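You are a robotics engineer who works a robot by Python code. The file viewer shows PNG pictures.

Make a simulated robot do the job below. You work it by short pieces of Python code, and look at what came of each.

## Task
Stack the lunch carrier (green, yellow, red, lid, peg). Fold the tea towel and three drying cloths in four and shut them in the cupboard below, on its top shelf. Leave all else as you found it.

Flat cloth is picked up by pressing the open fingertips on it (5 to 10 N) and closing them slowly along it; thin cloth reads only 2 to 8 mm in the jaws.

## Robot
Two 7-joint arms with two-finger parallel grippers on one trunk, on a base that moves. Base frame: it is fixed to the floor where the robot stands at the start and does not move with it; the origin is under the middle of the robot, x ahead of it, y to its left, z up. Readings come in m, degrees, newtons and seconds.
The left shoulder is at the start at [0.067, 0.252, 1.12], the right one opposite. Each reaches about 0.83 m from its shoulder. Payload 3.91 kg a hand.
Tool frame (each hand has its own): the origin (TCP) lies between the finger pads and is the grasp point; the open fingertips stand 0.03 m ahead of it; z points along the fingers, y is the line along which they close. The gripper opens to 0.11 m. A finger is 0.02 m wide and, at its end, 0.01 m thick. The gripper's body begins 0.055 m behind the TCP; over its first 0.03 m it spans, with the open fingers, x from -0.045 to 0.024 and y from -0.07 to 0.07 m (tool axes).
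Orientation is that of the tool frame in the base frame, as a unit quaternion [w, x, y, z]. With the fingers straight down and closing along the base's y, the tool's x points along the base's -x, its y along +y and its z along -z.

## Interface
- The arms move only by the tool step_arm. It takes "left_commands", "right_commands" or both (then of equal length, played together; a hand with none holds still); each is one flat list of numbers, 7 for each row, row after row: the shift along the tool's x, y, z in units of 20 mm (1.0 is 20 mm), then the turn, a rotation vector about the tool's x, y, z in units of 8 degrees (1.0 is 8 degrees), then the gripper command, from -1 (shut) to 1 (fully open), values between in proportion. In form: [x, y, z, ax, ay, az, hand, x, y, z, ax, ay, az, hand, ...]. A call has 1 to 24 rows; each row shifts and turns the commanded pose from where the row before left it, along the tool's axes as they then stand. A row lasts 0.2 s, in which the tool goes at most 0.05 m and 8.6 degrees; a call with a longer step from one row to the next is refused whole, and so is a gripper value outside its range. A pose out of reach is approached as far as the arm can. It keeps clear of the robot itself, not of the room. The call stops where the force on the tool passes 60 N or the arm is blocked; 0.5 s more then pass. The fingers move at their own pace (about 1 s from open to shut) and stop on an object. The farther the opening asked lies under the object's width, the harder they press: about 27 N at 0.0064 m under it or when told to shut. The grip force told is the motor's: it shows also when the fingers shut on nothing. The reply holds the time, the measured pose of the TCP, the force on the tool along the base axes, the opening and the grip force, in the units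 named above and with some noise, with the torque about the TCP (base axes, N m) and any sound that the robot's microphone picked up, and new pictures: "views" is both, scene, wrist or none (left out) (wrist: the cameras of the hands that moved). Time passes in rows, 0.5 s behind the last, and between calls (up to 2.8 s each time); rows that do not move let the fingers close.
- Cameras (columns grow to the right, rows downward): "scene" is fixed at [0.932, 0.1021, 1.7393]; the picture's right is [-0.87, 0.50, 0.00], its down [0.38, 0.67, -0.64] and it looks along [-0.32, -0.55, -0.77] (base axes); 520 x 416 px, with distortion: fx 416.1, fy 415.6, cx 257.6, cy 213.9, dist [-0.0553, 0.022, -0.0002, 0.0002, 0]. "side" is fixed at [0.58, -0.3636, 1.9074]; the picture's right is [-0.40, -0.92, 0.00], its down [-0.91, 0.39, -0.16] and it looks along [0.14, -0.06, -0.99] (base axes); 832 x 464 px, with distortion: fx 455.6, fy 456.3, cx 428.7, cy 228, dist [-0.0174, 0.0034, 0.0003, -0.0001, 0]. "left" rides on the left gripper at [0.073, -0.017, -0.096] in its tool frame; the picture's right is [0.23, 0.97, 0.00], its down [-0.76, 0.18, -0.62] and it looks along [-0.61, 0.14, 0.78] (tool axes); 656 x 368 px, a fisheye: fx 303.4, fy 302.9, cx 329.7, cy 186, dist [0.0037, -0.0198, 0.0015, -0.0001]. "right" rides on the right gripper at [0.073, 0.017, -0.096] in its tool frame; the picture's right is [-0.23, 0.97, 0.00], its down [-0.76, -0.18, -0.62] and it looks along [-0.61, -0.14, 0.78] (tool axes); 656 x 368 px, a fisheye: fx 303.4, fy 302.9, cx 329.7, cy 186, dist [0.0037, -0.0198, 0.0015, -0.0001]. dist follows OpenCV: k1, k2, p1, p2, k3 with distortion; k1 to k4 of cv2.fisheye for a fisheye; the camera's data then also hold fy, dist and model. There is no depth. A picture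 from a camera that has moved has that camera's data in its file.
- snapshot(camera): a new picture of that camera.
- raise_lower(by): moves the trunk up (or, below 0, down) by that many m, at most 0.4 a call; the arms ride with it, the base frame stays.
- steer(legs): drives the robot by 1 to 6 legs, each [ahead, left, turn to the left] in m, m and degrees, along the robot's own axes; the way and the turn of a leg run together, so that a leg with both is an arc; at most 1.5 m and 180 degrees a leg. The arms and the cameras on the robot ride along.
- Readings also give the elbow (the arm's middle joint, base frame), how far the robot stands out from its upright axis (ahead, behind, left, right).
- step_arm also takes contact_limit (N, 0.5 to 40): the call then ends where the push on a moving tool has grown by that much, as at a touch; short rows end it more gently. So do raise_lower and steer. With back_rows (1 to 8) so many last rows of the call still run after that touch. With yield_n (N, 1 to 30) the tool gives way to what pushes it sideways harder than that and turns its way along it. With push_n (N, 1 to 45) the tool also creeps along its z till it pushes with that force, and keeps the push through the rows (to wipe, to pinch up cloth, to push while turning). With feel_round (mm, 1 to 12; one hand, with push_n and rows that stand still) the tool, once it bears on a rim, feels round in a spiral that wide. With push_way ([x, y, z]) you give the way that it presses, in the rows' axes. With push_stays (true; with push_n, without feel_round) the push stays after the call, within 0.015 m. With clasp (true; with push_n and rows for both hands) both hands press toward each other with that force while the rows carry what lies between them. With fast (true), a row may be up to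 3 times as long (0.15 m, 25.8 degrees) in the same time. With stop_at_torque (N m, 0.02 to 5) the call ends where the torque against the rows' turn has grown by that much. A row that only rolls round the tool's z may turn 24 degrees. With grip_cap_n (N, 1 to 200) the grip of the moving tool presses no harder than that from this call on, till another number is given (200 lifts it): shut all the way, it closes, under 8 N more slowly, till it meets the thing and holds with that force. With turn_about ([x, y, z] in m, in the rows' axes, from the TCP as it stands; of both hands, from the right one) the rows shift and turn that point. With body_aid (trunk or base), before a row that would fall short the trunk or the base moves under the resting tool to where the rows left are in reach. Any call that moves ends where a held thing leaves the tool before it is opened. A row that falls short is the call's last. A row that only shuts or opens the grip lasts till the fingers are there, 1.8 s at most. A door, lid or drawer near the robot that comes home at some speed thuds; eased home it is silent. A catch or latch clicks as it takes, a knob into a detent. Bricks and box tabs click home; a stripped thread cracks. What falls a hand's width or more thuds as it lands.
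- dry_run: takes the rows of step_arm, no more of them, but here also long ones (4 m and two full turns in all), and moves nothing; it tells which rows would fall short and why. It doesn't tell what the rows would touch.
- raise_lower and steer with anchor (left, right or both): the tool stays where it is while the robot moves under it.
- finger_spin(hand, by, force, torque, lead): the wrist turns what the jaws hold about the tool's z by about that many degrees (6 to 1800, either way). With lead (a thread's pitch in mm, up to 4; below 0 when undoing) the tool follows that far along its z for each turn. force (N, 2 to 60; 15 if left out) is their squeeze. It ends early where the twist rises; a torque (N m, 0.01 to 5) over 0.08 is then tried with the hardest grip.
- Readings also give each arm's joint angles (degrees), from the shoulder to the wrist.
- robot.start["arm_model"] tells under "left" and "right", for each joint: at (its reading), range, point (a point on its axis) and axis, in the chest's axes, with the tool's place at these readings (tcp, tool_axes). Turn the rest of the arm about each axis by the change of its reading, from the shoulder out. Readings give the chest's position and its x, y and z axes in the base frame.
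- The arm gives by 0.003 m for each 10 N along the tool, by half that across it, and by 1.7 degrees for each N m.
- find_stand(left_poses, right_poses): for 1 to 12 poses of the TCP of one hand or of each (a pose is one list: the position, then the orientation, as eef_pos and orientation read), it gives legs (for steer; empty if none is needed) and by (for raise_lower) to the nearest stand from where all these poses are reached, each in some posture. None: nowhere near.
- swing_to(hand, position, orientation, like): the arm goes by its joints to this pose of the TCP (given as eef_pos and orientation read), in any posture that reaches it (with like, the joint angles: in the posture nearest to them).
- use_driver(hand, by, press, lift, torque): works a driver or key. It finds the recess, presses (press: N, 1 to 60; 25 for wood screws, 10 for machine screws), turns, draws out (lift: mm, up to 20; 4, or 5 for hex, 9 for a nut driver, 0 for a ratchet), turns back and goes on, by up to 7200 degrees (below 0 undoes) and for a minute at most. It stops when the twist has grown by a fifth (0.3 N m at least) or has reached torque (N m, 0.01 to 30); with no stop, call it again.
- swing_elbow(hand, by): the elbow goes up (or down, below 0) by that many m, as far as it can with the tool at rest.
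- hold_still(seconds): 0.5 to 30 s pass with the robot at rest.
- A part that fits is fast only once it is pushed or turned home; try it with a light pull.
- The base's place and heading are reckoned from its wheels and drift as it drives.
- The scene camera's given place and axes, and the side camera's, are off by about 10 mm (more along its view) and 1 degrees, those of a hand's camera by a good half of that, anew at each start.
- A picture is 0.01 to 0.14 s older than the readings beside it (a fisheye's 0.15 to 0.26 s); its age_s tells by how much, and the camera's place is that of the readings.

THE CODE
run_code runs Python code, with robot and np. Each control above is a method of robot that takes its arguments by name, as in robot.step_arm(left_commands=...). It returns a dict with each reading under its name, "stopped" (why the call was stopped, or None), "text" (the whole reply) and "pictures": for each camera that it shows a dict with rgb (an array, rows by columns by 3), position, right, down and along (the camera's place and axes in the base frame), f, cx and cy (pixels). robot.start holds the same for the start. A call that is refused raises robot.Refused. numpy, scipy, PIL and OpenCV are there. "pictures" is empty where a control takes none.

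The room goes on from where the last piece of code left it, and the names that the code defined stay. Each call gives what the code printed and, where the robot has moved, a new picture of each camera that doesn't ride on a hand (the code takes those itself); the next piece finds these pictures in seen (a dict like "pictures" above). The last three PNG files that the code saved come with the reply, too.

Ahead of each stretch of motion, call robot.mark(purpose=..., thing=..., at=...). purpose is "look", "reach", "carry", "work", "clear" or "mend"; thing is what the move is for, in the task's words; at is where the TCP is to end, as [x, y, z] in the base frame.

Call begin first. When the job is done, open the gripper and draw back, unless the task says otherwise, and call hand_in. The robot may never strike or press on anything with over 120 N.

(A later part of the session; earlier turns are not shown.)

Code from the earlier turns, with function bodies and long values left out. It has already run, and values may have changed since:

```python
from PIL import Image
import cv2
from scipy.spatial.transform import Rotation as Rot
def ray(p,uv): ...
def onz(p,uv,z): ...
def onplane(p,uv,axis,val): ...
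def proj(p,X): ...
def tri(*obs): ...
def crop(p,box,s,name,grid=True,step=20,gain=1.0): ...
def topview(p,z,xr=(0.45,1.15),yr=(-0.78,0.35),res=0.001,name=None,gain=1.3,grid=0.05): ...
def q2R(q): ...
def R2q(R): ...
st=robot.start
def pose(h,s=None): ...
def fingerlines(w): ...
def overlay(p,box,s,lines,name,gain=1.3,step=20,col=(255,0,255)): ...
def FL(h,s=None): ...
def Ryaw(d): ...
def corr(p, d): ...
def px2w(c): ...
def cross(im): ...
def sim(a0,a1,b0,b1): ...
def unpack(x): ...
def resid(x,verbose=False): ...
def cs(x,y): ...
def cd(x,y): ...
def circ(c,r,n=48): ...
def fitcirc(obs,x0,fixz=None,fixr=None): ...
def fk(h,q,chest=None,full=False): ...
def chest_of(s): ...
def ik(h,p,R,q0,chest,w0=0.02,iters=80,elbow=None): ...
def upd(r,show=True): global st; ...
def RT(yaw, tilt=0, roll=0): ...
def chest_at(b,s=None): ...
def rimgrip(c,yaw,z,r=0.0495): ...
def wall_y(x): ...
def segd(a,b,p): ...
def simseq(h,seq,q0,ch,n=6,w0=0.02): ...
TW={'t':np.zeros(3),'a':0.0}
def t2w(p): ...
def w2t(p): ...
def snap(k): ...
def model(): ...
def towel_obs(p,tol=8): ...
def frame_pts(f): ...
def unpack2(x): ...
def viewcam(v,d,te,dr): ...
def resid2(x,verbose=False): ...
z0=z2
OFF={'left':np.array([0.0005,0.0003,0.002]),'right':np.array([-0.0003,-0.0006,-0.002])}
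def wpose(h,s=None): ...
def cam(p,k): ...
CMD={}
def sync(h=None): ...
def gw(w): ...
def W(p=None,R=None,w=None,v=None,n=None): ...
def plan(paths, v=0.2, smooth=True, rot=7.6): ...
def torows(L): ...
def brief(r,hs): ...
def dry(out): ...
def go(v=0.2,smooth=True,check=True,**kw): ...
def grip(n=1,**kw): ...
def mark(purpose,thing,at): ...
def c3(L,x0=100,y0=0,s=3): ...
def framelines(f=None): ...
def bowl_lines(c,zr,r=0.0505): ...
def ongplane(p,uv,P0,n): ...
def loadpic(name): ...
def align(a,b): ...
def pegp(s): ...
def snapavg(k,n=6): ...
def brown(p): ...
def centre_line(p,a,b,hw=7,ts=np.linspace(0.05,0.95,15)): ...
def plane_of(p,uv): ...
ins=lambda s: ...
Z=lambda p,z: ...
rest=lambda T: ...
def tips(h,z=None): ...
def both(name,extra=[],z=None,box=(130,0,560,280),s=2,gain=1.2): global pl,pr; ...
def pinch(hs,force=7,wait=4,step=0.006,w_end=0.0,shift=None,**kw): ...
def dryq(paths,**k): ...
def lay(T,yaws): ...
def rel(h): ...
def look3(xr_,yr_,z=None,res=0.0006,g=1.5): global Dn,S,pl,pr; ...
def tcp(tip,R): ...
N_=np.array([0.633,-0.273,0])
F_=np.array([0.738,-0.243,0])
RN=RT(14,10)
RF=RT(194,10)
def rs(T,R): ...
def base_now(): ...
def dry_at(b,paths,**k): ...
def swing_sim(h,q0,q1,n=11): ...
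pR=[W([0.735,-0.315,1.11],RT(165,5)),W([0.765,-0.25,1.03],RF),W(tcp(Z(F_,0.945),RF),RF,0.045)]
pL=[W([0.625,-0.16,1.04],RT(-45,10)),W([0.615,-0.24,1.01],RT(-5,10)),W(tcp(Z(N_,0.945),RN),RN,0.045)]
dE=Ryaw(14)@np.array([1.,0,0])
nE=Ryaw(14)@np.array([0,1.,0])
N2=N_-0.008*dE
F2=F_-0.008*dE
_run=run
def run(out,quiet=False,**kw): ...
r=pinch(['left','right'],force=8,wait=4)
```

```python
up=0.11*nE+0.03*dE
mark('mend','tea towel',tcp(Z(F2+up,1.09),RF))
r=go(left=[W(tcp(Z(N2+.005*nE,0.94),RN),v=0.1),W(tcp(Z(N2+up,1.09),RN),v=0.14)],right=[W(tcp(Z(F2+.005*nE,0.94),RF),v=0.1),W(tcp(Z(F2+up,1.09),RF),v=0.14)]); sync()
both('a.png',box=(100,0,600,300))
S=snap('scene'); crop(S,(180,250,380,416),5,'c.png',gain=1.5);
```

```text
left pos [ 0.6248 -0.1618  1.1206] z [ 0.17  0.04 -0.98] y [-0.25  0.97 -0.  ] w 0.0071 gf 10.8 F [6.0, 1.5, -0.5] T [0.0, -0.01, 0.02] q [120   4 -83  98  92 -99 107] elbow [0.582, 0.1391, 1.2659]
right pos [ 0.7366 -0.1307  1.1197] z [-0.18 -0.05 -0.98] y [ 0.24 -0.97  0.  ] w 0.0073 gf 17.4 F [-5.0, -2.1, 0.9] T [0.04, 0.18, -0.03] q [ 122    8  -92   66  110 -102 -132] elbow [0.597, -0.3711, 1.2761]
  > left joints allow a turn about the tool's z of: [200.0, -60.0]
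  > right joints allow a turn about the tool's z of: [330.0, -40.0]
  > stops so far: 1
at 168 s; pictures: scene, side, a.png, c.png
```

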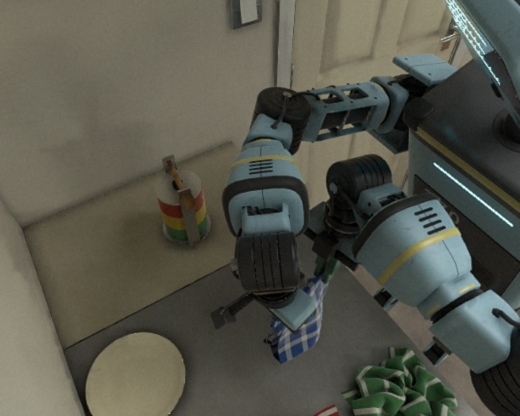

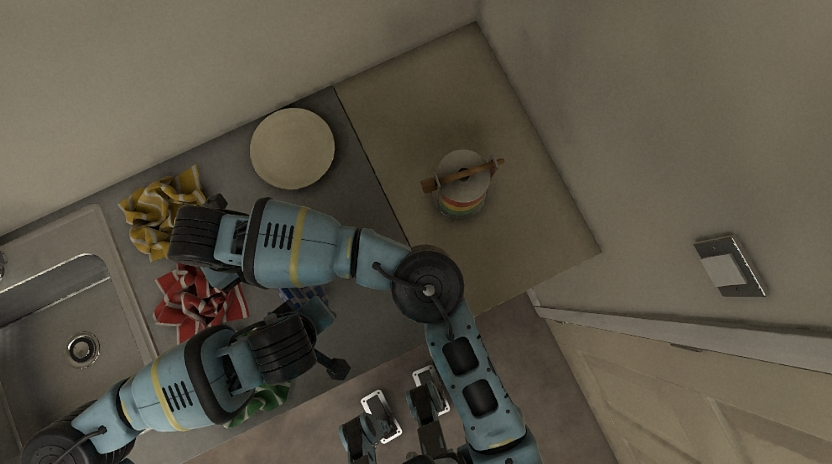

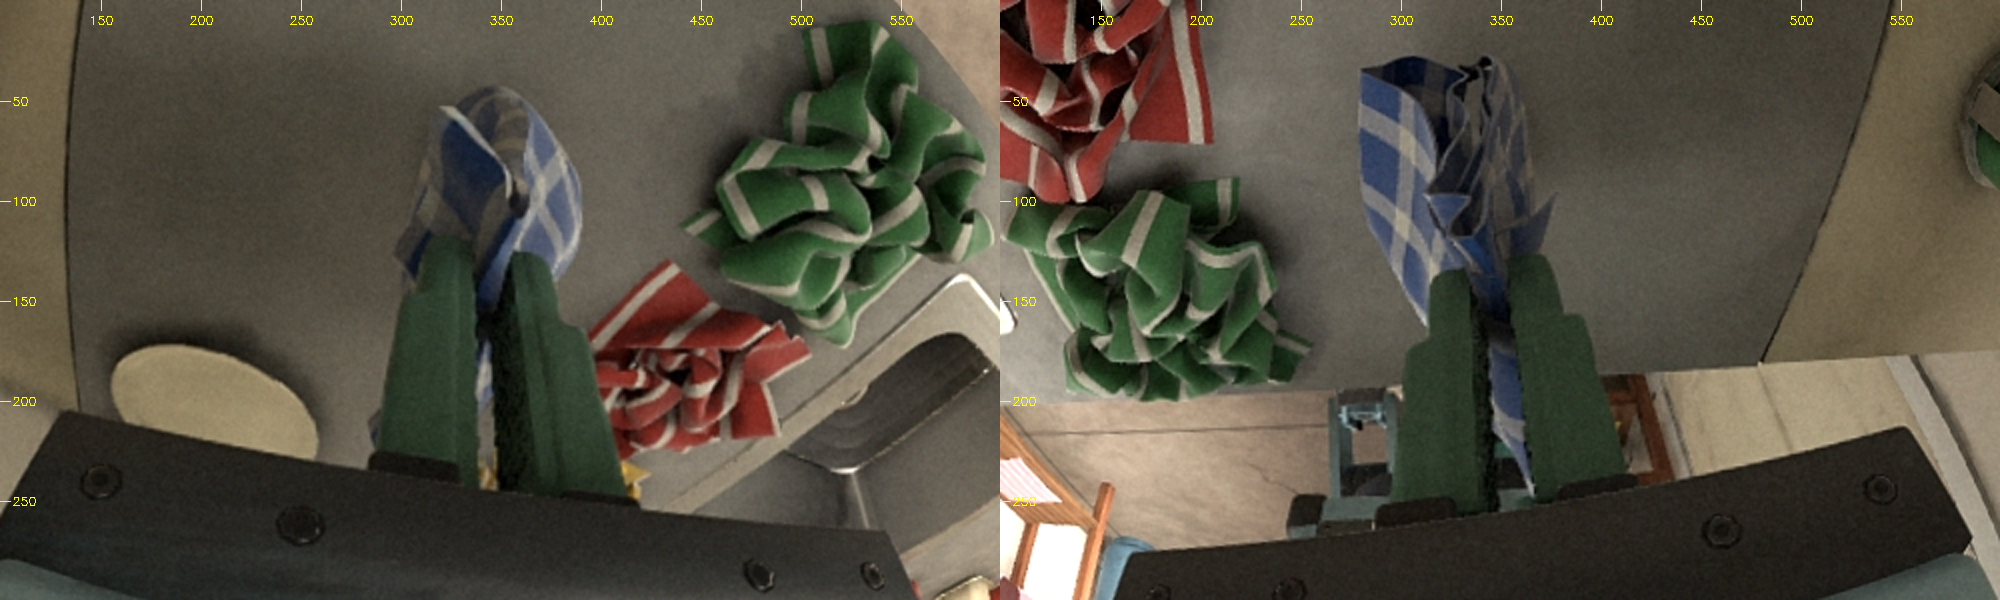

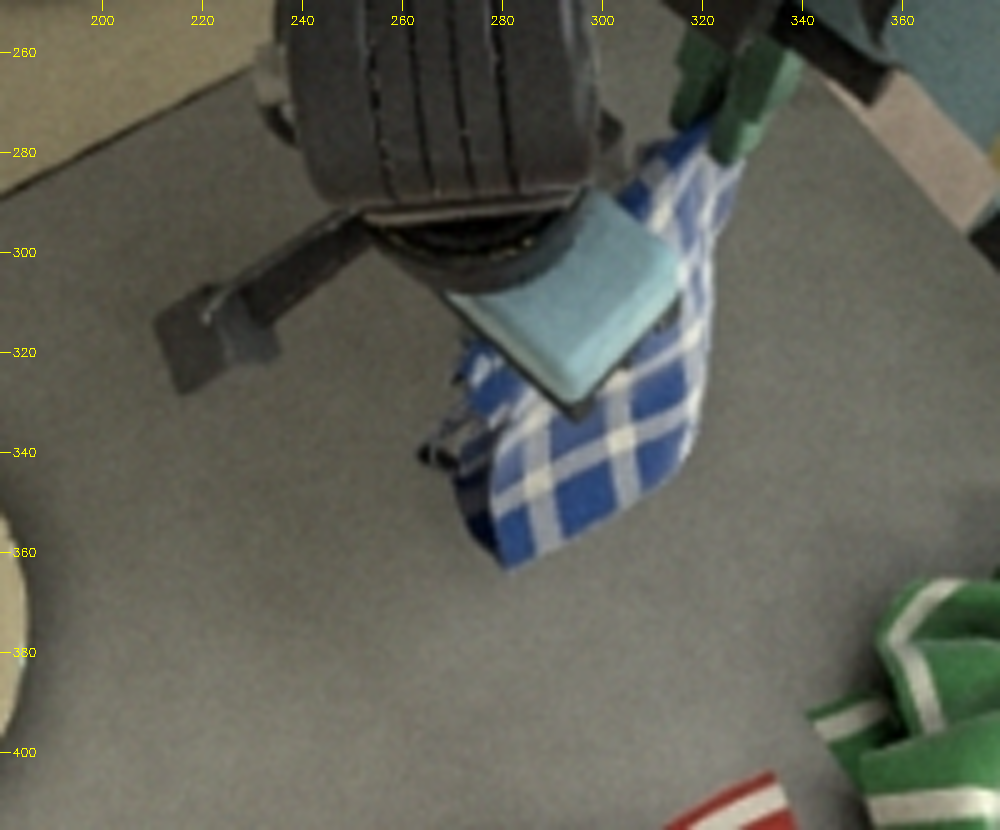

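```python
pl=snapavg('left',3);pr=snapavg('right',3);Dn=snapavg('side',3)
Image.fromarray(np.hstack([crop(pl,(270,20,410,240),6,None,gain=1.7,step=10),crop(pr,(260,10,400,230),6,None,gain=1.9,step=10)])).save('a.png')
crop(Dn,(260,265,350,335),10,'b.png',gain=2.0,step=10);
```

```text
at 168 s; pictures: a.png, b.png
```

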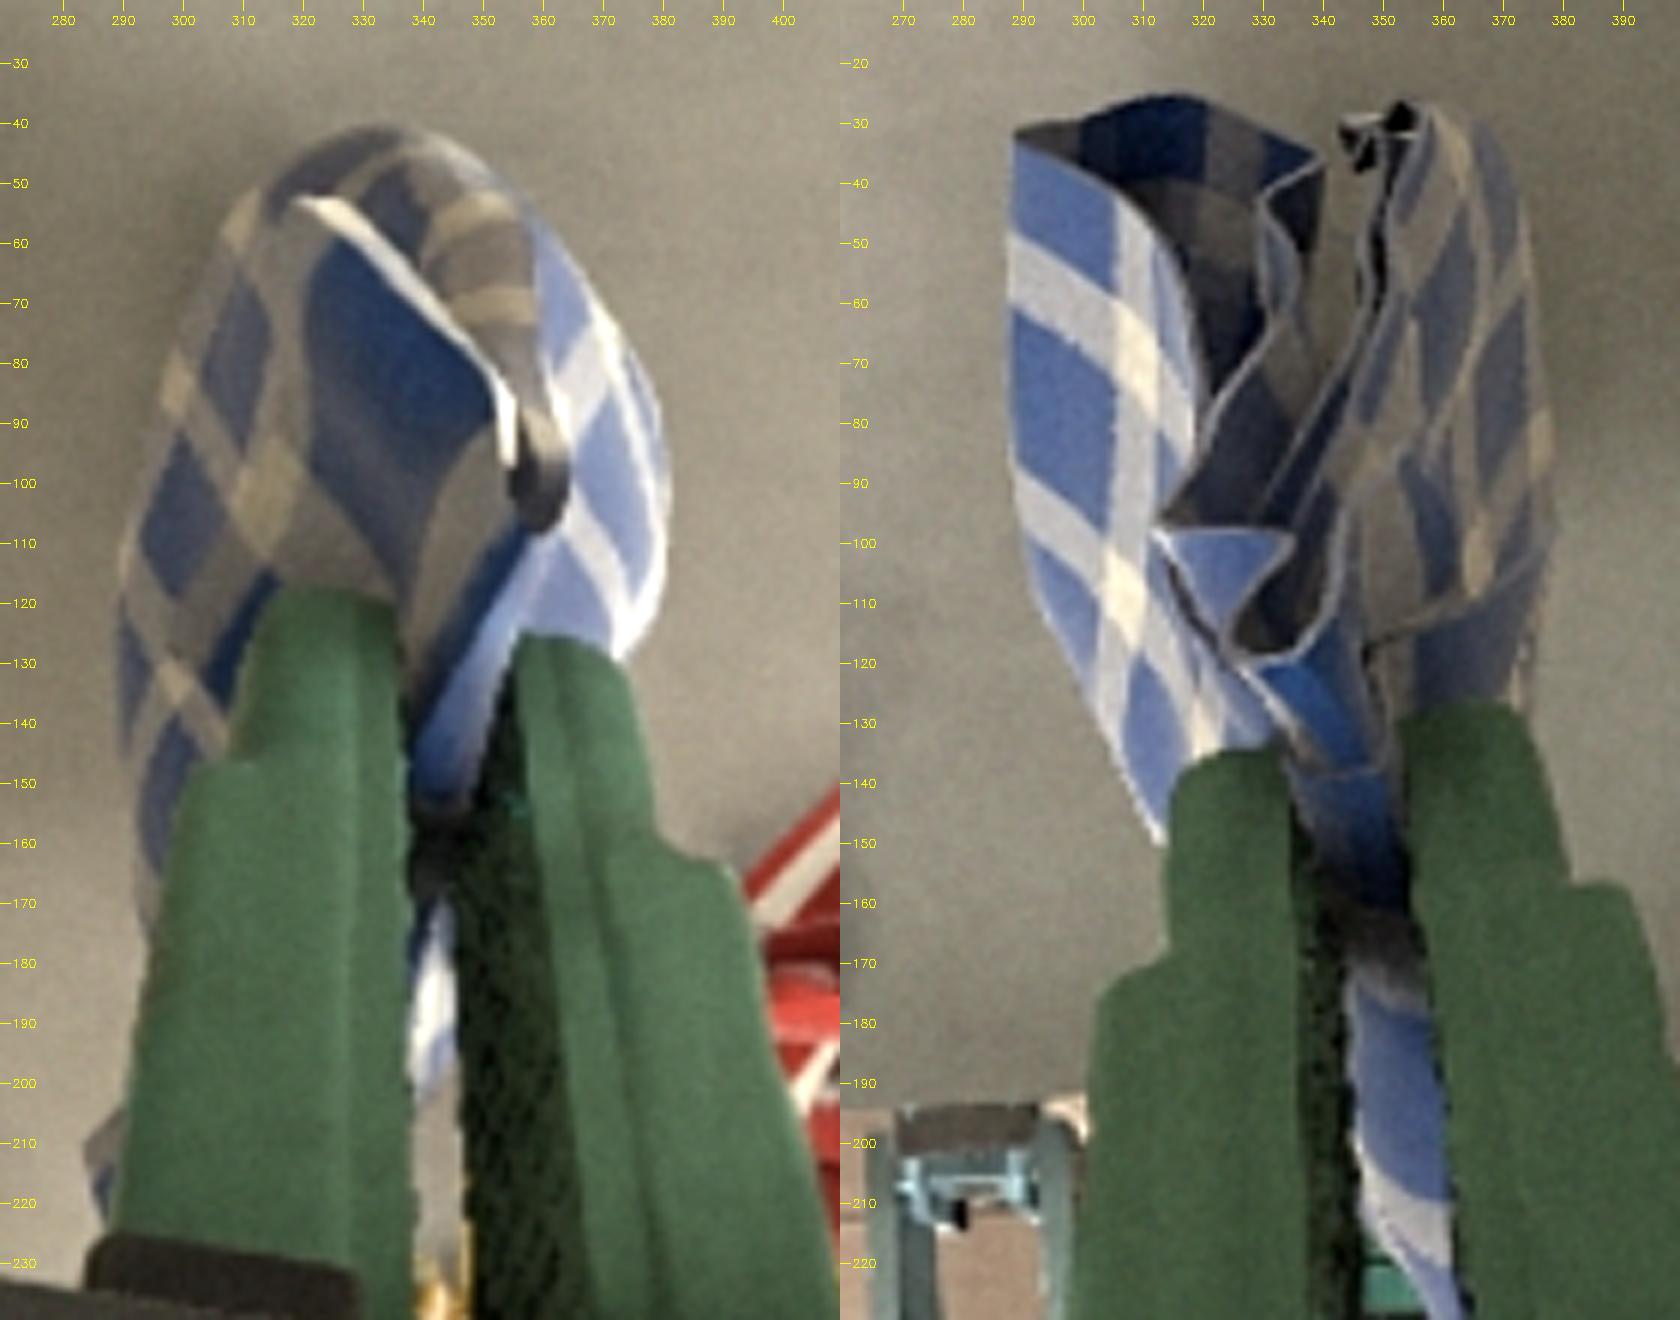

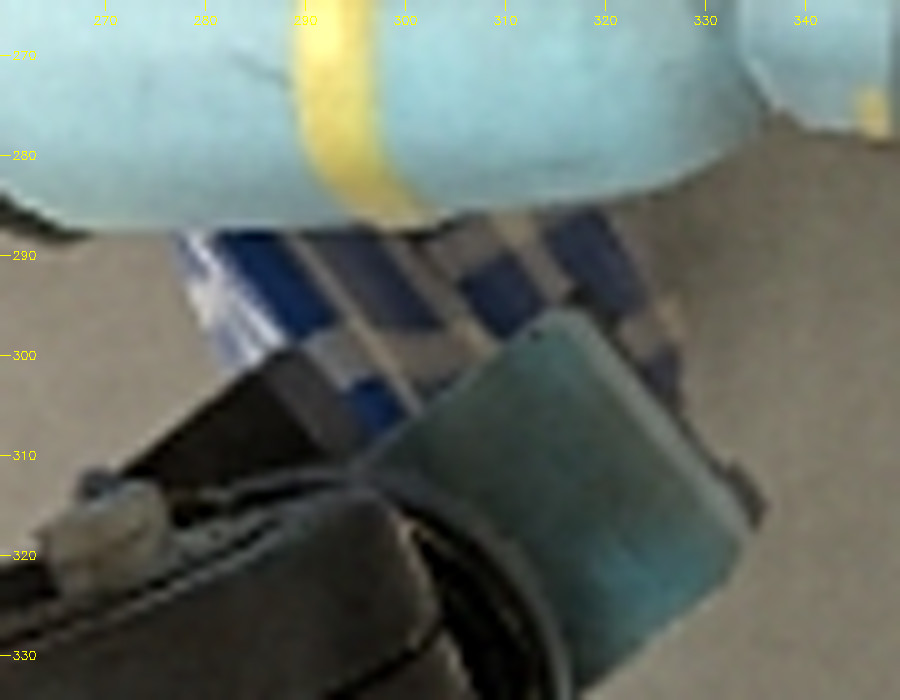

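```python
print('near-bottom',tri((S,(317,341)),(pl,(335,42))))
print('far-bottom top half',tri((S,(281.5,363.5)),(pr,(288.5,31.5))))
print('far-bottom low half',tri((S,(264,340.5)),(pr,(353,28))))
for z in (0.95,0.97,0.99,1.01): print(z,onz(S,(317,341),z),onz(pl,(335,42),z),onz(pl,(381,100),z),onz(pl,(289,120),z))
```

```text
near-bottom (array([ 0.6506, -0.1387,  0.8888]), [0.0189, 0.0189])
far-bottom top half (array([ 0.7475, -0.0975,  0.9706]), [0.0014, 0.0014])
far-bottom low half (array([ 0.7574, -0.1444,  0.9923]), [0.0017, 0.0017])
0.95 [ 0.6612 -0.1052  0.95  ] [ 0.6389 -0.1638  0.95  ] [ 0.6708 -0.0963  0.95  ] [ 0.7379 -0.1659  0.95  ]
0.97 [ 0.6678 -0.0996  0.97  ] [ 0.6317 -0.1668  0.97  ] [ 0.661  -0.1046  0.97  ] [ 0.7229 -0.1688  0.97  ]
0.99 [ 0.6744 -0.094   0.99  ] [ 0.6244 -0.1698  0.99  ] [ 0.6513 -0.113   0.99  ] [ 0.7078 -0.1717  0.99  ]
1.01 [ 0.681  -0.0884  1.01  ] [ 0.6172 -0.1729  1.01  ] [ 0.6415 -0.1213  1.01  ] [ 0.6928 -0.1745  1.01  ]
at 168 s; pictures: none, as the robot has not moved
```

```python
def layp(T,R,s):
    T=T+s*0.0015*dE+0.04*dE
    return [W(tcp(Z(T+0.125*nE,1.04),R),v=0.12),W(tcp(Z(T+0.07*nE,0.99),R),v=0.1),W(tcp(Z(T-0.012*nE,0.947),R),v=0.1),W(tcp(Z(T-0.035*nE,0.945),R),v=0.08),W(tcp(Z(T-0.025*nE,0.926),R),v=0.05)]
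pL=layp(N2,RN,1);pR=layp(F2,RF,-1)
print(dryq({'left':pL,'right':pR}))
mark('mend','tea towel',pR[-1]['p'])
r=go(left=pL,right=pR)
both('a.png',box=(100,0,600,300))
S=snap('scene'); crop(S,(180,230,380,416),5,'c.png',gain=1.5);
```

```text
left hand would fall short: row 14, 15 (row 14: the arm would meet the robot's body; short by 0.013 m and 0.0 degrees; no clear posture reaches the last pose from here; it does with the base -0.071 m ahead and -0.071 to the left; it does with the tool turned by [-14.0, -4.0, -3.0] degrees about the base axes)
Traceback (most recent call last):
  File "code84", line 8, in <module>
    r=go(left=pL,right=pR)
  File "code17", line 84, in go
    if 'would fall short' in t: raise RuntimeError(t)
                                ^^^^^^^^^^^^^^^^^^^^^
RuntimeError: left hand would fall short: row 14, 15 (row 14: the arm would meet the robot's body; short by 0.013 m and 0.0 degrees; no clear posture reaches the last pose from here; it does with the base -0.071 m ahead and -0.071 to the left; it does with the tool turned by [-14.0, -4.0, -3.0] degrees about the base axes; with body_aid the robot looks for a place from which the rows are in reach)
at 168 s; pictures: scene, side
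```

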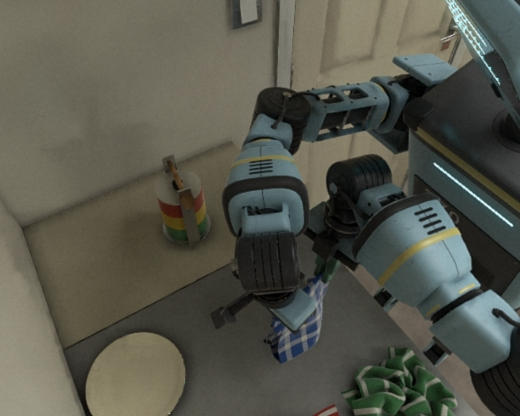

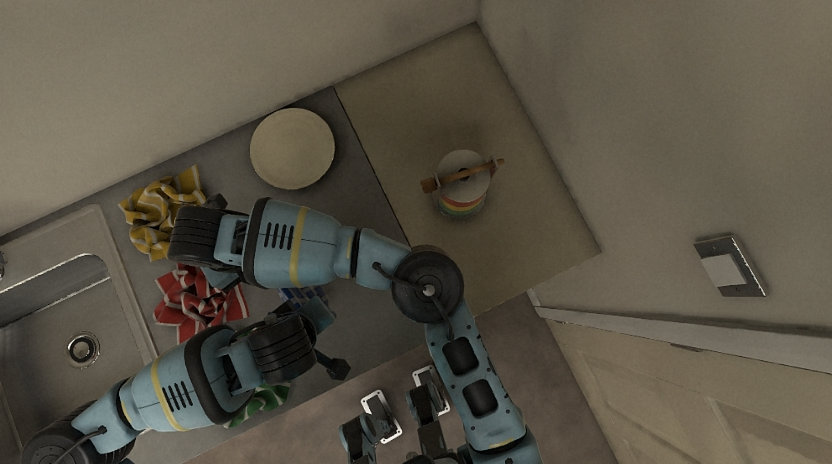

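```python
import inspect
look3((0.45,1.12),(-0.45,0.25),res=0.0012)
Image.fromarray(np.vstack([cv2.resize(Dn['rgb'],None,fx=1.5,fy=1.5,interpolation=cv2.INTER_CUBIC),np.pad(cv2.resize(S['rgb'],None,fx=2,fy=2,interpolation=cv2.INTER_CUBIC),((0,0),(0,208),(0,0)))])).save('c.png')
print(wpose('left'),wpose('right'),base_now())
print(robot.start['text'][:3000])
```

```text
(array([ 0.6248, -0.1618,  1.1206]), array([[-0.953 , -0.25  ,  0.1712],
       [-0.2462,  0.9682,  0.0436],
       [-0.1767, -0.0006, -0.9843]])) (array([ 0.7366, -0.1307,  1.1197]), array([[ 0.9539,  0.2426, -0.1768],
       [ 0.2379, -0.9701, -0.0476],
       [-0.1831,  0.0033, -0.9831]])) [ 0.2198 -0.1189  1.7303]
clock: 0.0
left_eef_pos: [0.4272, -0.0577, 1.0893]
left_orientation: [-0.003, 0.001, 1.0, 0.001]
left_ft_force: [0.0, 0.0, 0.0]
left_torque: [0.0, 0.0, 0.0]
left_gripper_width: 0.11
left_finger_force: 0.1
left_joint angles: [137.5, 3.7, -84.7, 88.2, 109.4, -96.9, 86.4]
left_elbow: [0.3819, 0.244, 1.2331]
right_eef_pos: [0.3766, -0.3917, 1.0963]
right_orientation: [0.003, -0.003, 1.0, -0.003]
right_ft_force: [0.0, 0.0, 0.0]
right_torque: [0.0, 0.0, 0.0]
right_gripper_width: 0.11
right_finger_force: 0.1
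right_joint angles: [22.0, 115.1, 22.7, 119.1, 118.8, -90.7, 35.4]
right_elbow: [0.1109, -0.5479, 1.2682]
trunk travel left (down, up): [-0.384, 0.13]
robot x, y, heading: [0.0014, 0.0006, 0.1]
stands out: [0.48, 0.3, 0.32, 0.63]
chest position: [0.0496, -0.0001, 1.1297]
chest axes: [[0.8812, 0.0, -0.4727], [0.0, 1.0, 0.0], [0.4727, 0.0, 0.8812]]
at 168 s; pictures: a.png, b.png, c.png
```

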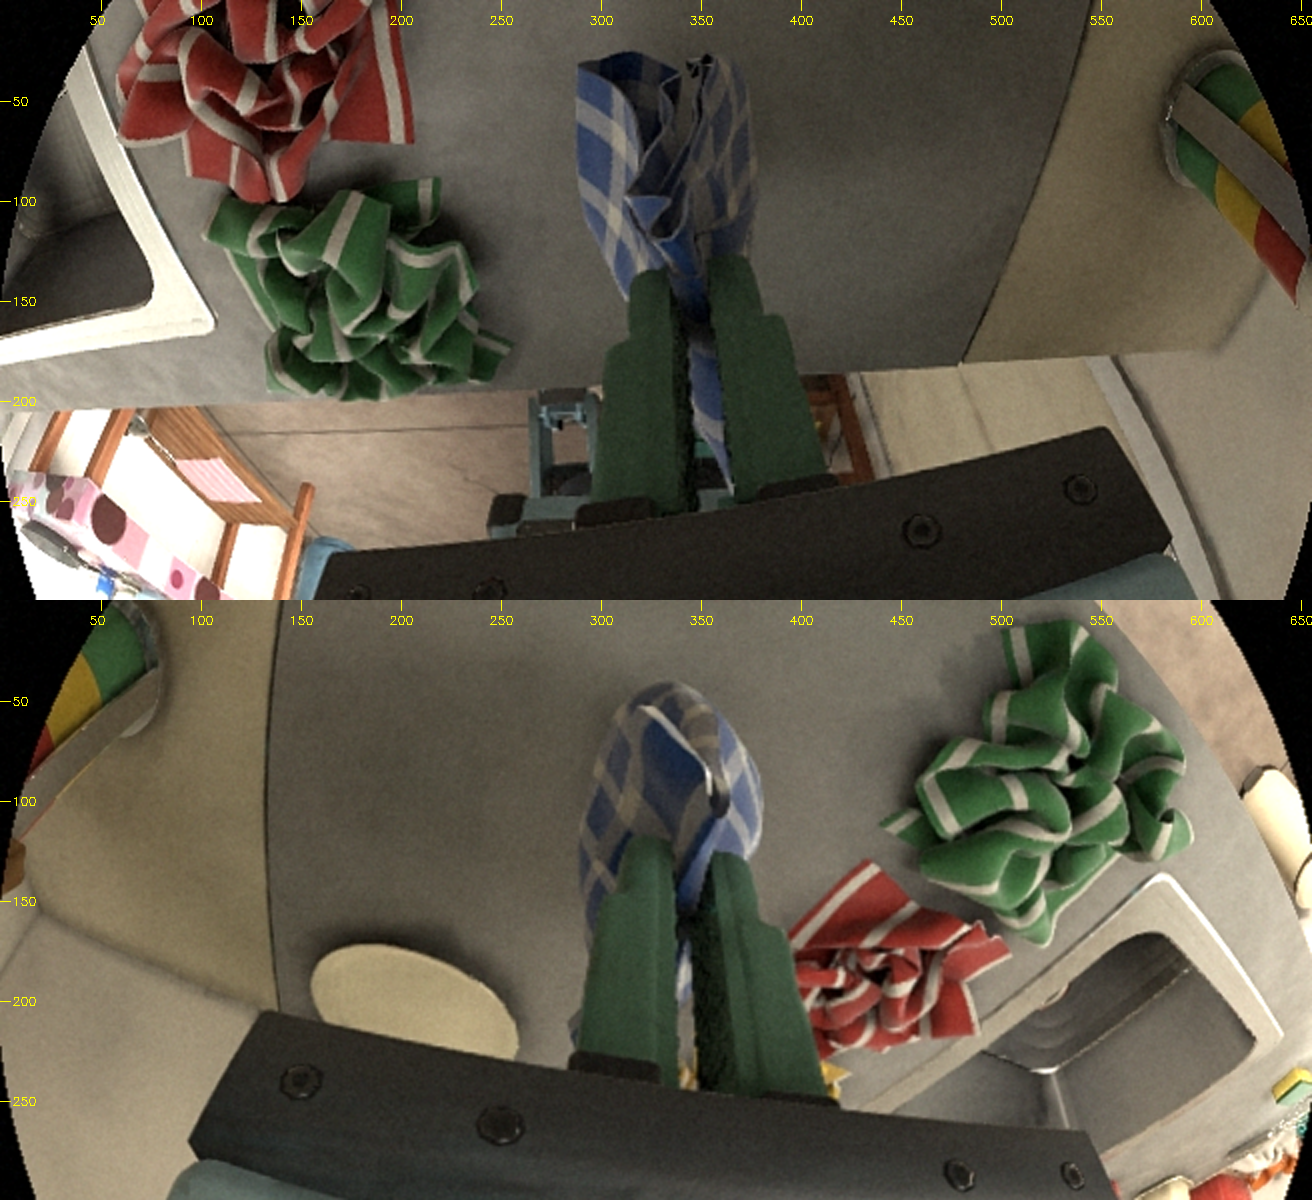

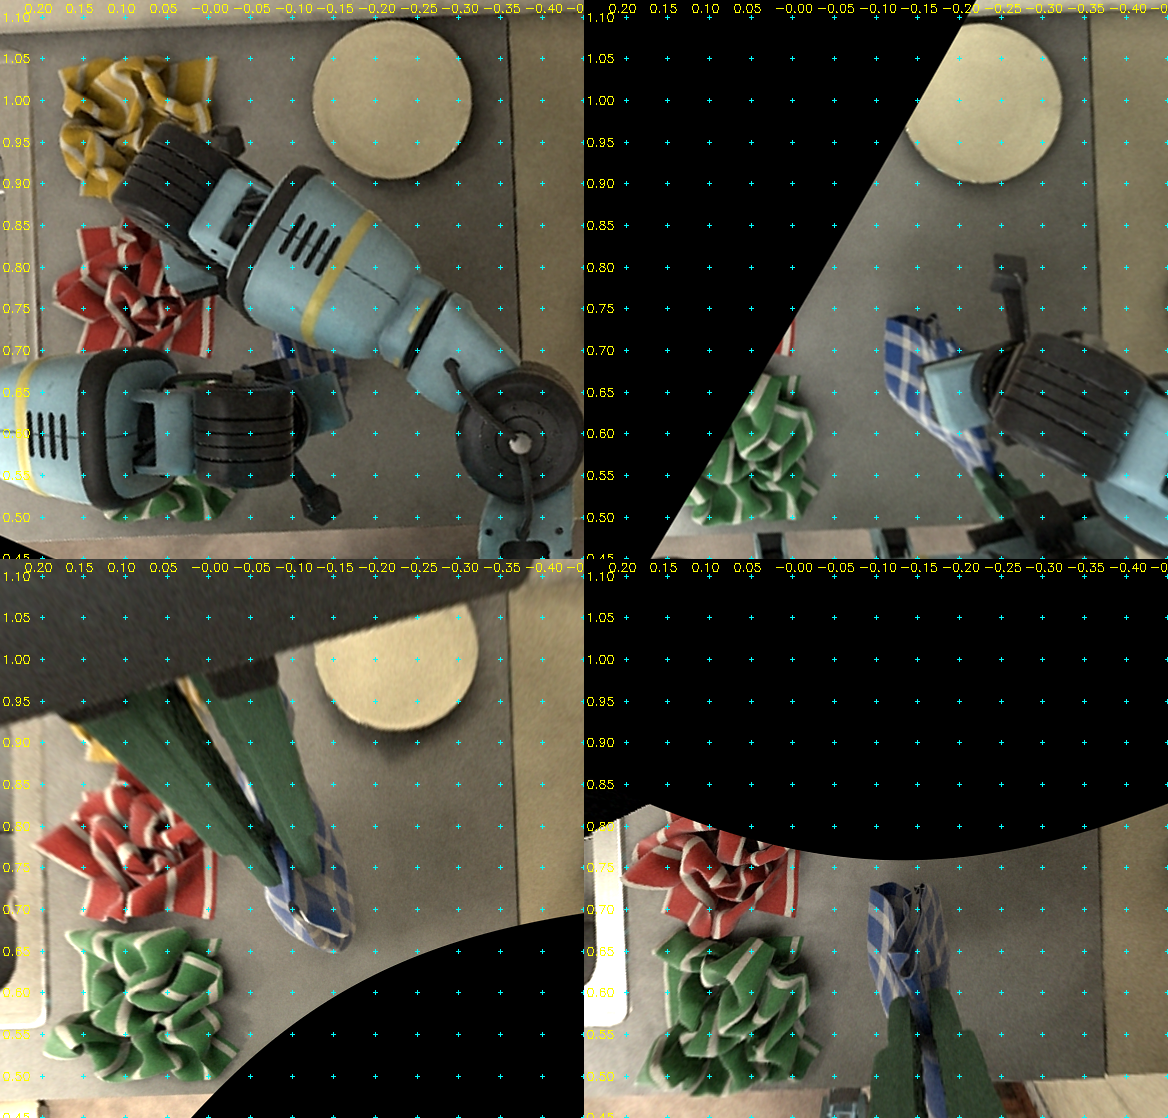

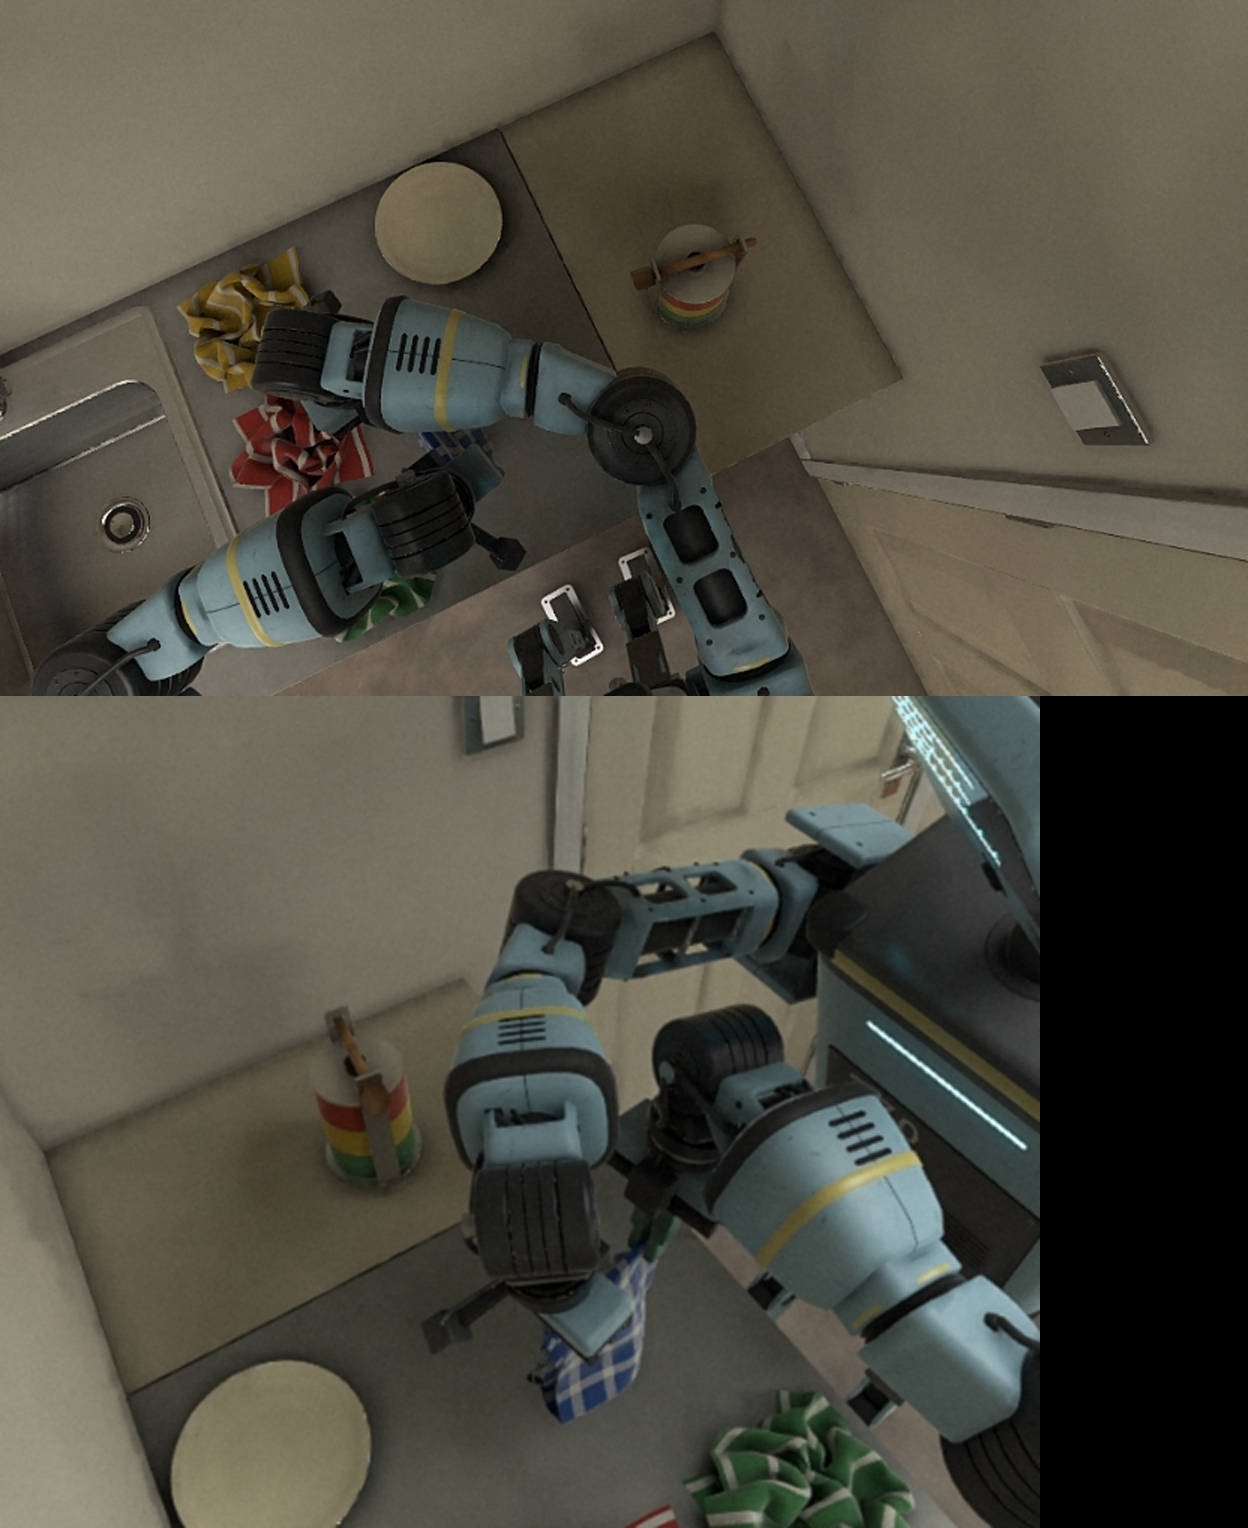

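```python
def pair(M,yaw,d,splay=10,roll=0,v=None,w=None,n=None):
    # M: midpoint of the fingertips; yaw: direction from left to right hand; roll>0 leans fingers toward the left-hand normal of that direction
    e=np.array([np.cos(np.radians(yaw)),np.sin(np.radians(yaw)),0]); Q=Rot.from_rotvec(np.radians(roll)*e).as_matrix()
    RL=Q@RT(yaw,splay); RR=Q@RT(yaw+180,splay); M=np.array(M,float)
    return W(tcp(M-d/2*e,RL),RL,w,v,n),W(tcp(M+d/2*e,RR),RR,w,v,n)
def pp(L): return dict(left=[a for a,b in L],right=[b for a,b in L])
def cmdw(h):
    p,R=CMD[h]; return t2w(p)+OFF[h],Ryaw(TW['a'])@R
tl=cmdw('left'); tr=cmdw('right')
tl=tl[0]+0.03*tl[1][:,2]; tr=tr[0]+0.03*tr[1][:,2]
print(tl,tr,np.linalg.norm(tr-tl))
d=np.linalg.norm(tr-tl)-0.003
M0=(tl+tr)/2; M1=np.array([0.72,-0.19,1.065])
L=[pair(M0+(M1-M0)*t,14-102*t,d) for t in np.linspace(0,1,8)[1:]]
L+=[pair((0.705,-0.19,1.04),-88,d,v=0.12),pair((0.655,-0.192,0.99),-88,d,v=0.1),pair((0.575,-0.195,0.949),-88,d,v=0.1),pair((0.555,-0.196,0.946),-88,d,v=0.08)]
print(dryq(pp(L)))
for h,i in(('left',0),('right',1)):
    simseq(h,[(str(k),w2t(x[i]['p']-OFF[h]),Ryaw(-TW['a'])@x[i]['R']) for k,x in enumerate(L)],st[h+'_joint angles'],chest_of(st),n=2)
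```

```text
[ 0.6299 -0.1605  1.0911] [ 0.7313 -0.1321  1.0902] 0.10527122903230737
every row is in reach
0        [120   7 -83 100  91 -96  91] err 0.000 0.0 elbow [0.582 0.157 1.264] wall 0.911 fore-up 0.412
1        [119   9 -83 101  91 -94  75] err 0.000 0.0 elbow [0.582 0.172 1.26 ] wall 0.926 fore-up 0.420
2        [118  12 -83 101  91 -91  58] err 0.000 0.0 elbow [0.581 0.185 1.255] wall 0.939 fore-up 0.425
3        [117  13 -83  99  92 -89  40] err 0.000 0.0 elbow [0.581 0.194 1.248] wall 0.948 fore-up 0.427
4        [116  13 -83  95  93 -88  21] err 0.000 0.0 elbow [0.581 0.196 1.242] wall 0.950 fore-up 0.426
5        [115  12 -83  89  95 -88   2] err 0.000 0.0 elbow [0.583 0.19  1.236] wall 0.944 fore-up 0.422
6        [114  10 -83  82  96 -89 -18] err 0.000 0.0 elbow [0.585 0.177 1.231] wall 0.931 fore-up 0.414
7        [112  12 -84  86  95 -87 -15] err 0.000 0.0 elbow [0.585 0.185 1.219] wall 0.939 fore-up 0.406
8        [108  14 -88  99  90 -82  -5] err 0.000 0.0 elbow [0.583 0.2   1.195] wall 0.954 fore-up 0.398
9        [105  15 -92 114  83 -79  10] err 0.000 0.0 elbow [0.581 0.205 1.174] wall 0.959 fore-up 0.417
10       [105  15 -93 117  82 -79  13] err 0.000 0.0 elbow [0.581 0.203 1.172] wall 0.956 fore-up 0.425
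0        [ 122   12  -93   70  111  -99 -119] err 0.000 0.0 elbow [ 0.596 -0.398  1.275] wall 0.355 fore-up 0.251
1        [ 122   17  -93   73  112  -97 -106] err 0.000 0.0 elbow [ 0.593 -0.423  1.274] wall 0.330 fore-up 0.242
2        [123  21 -94  77 112 -94 -92] err 0.000 0.0 elbow [ 0.588 -0.449  1.273] wall 0.305 fore-up 0.235
3        [123  26 -95  82 112 -91 -78] err 0.000 0.0 elbow [ 0.58  -0.474  1.273] wall 0.280 fore-up 0.229
4        [123  30 -96  87 111 -88 -63] err 0.000 0.0 elbow [ 0.571 -0.497  1.273] wall 0.257 fore-up 0.226
5        [124  34 -96  92 110 -85 -47] err 0.000 0.0 elbow [ 0.562 -0.517  1.273] wall 0.238 fore-up 0.225
6        [125  37 -97  97 108 -82 -31] err 0.000 0.0 elbow [ 0.553 -0.532  1.274] wall 0.223 fore-up 0.227
7        [123  38 -98 102 105 -79 -28] err 0.000 0.0 elbow [ 0.551 -0.54   1.262] wall 0.215 fore-up 0.216
8        [ 119   42 -100  114   98  -74  -20] err 0.000 0.0 elbow [ 0.541 -0.561  1.241] wall 0.194 fore-up 0.208
9        [ 116   47 -104  131   88  -70   -7] err 0.000 0.0 elbow [ 0.528 -0.581  1.221] wall 0.175 fore-up 0.232
10       [ 115   47 -104  135   86  -71   -3] err 0.000 0.0 elbow [ 0.525 -0.584  1.217] wall 0.172 fore-up 0.241
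at 168 s; pictures: scene, side
```

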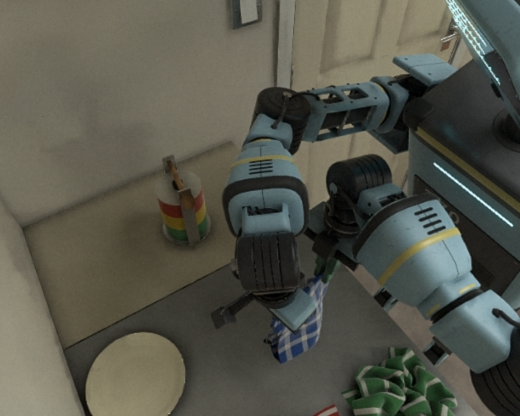

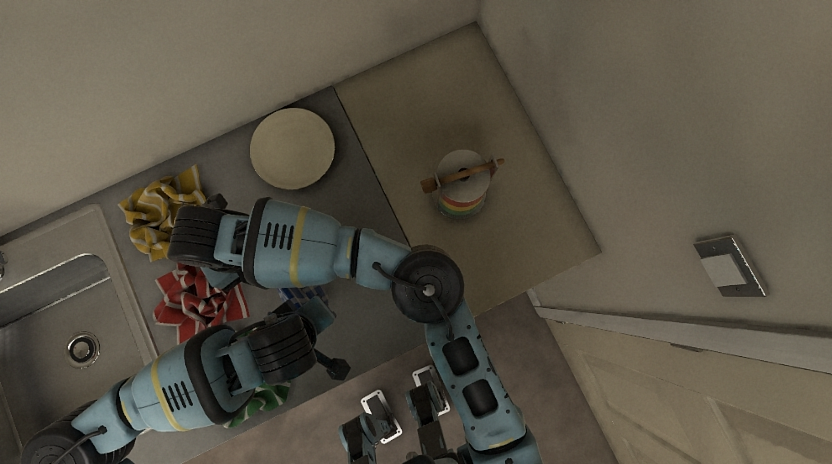

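```python
mark('work','tea towel',L[-1][1]['p'])
r=go(v=0.15,**pp(L))
look3((0.45,0.85),(-0.4,0.0),res=0.0007)
```

```text
left pos [ 0.5514 -0.1395  0.9754] z [ 0.   -0.18 -0.98] y [ 1.    0.03 -0.  ] w 0.0062 gf 8.5 F [0.5, -0.7, -1.2] T [0.05, 0.07, 0.03] q [ 99  15 -88 117  79 -84  12] elbow [0.5769, 0.2032, 1.1451]
right pos [ 0.5598 -0.2504  0.9739] z [ 0.01  0.18 -0.98] y [-1.   -0.03 -0.01] w 0.0066 gf 15.8 F [-0.2, 0.2, 0.0] T [-0.02, -0.02, 0.04] q [ 121   46 -111  135   87  -65   -2] elbow [0.5269, -0.5779, 1.243]
  > left joints allow a turn about the tool's z of: [180.0, -170.0]
  > right joints allow a turn about the tool's z of: [170.0, -170.0]
  > stops so far: 1
at 174 s; pictures: scene, side, a.png, b.png
```

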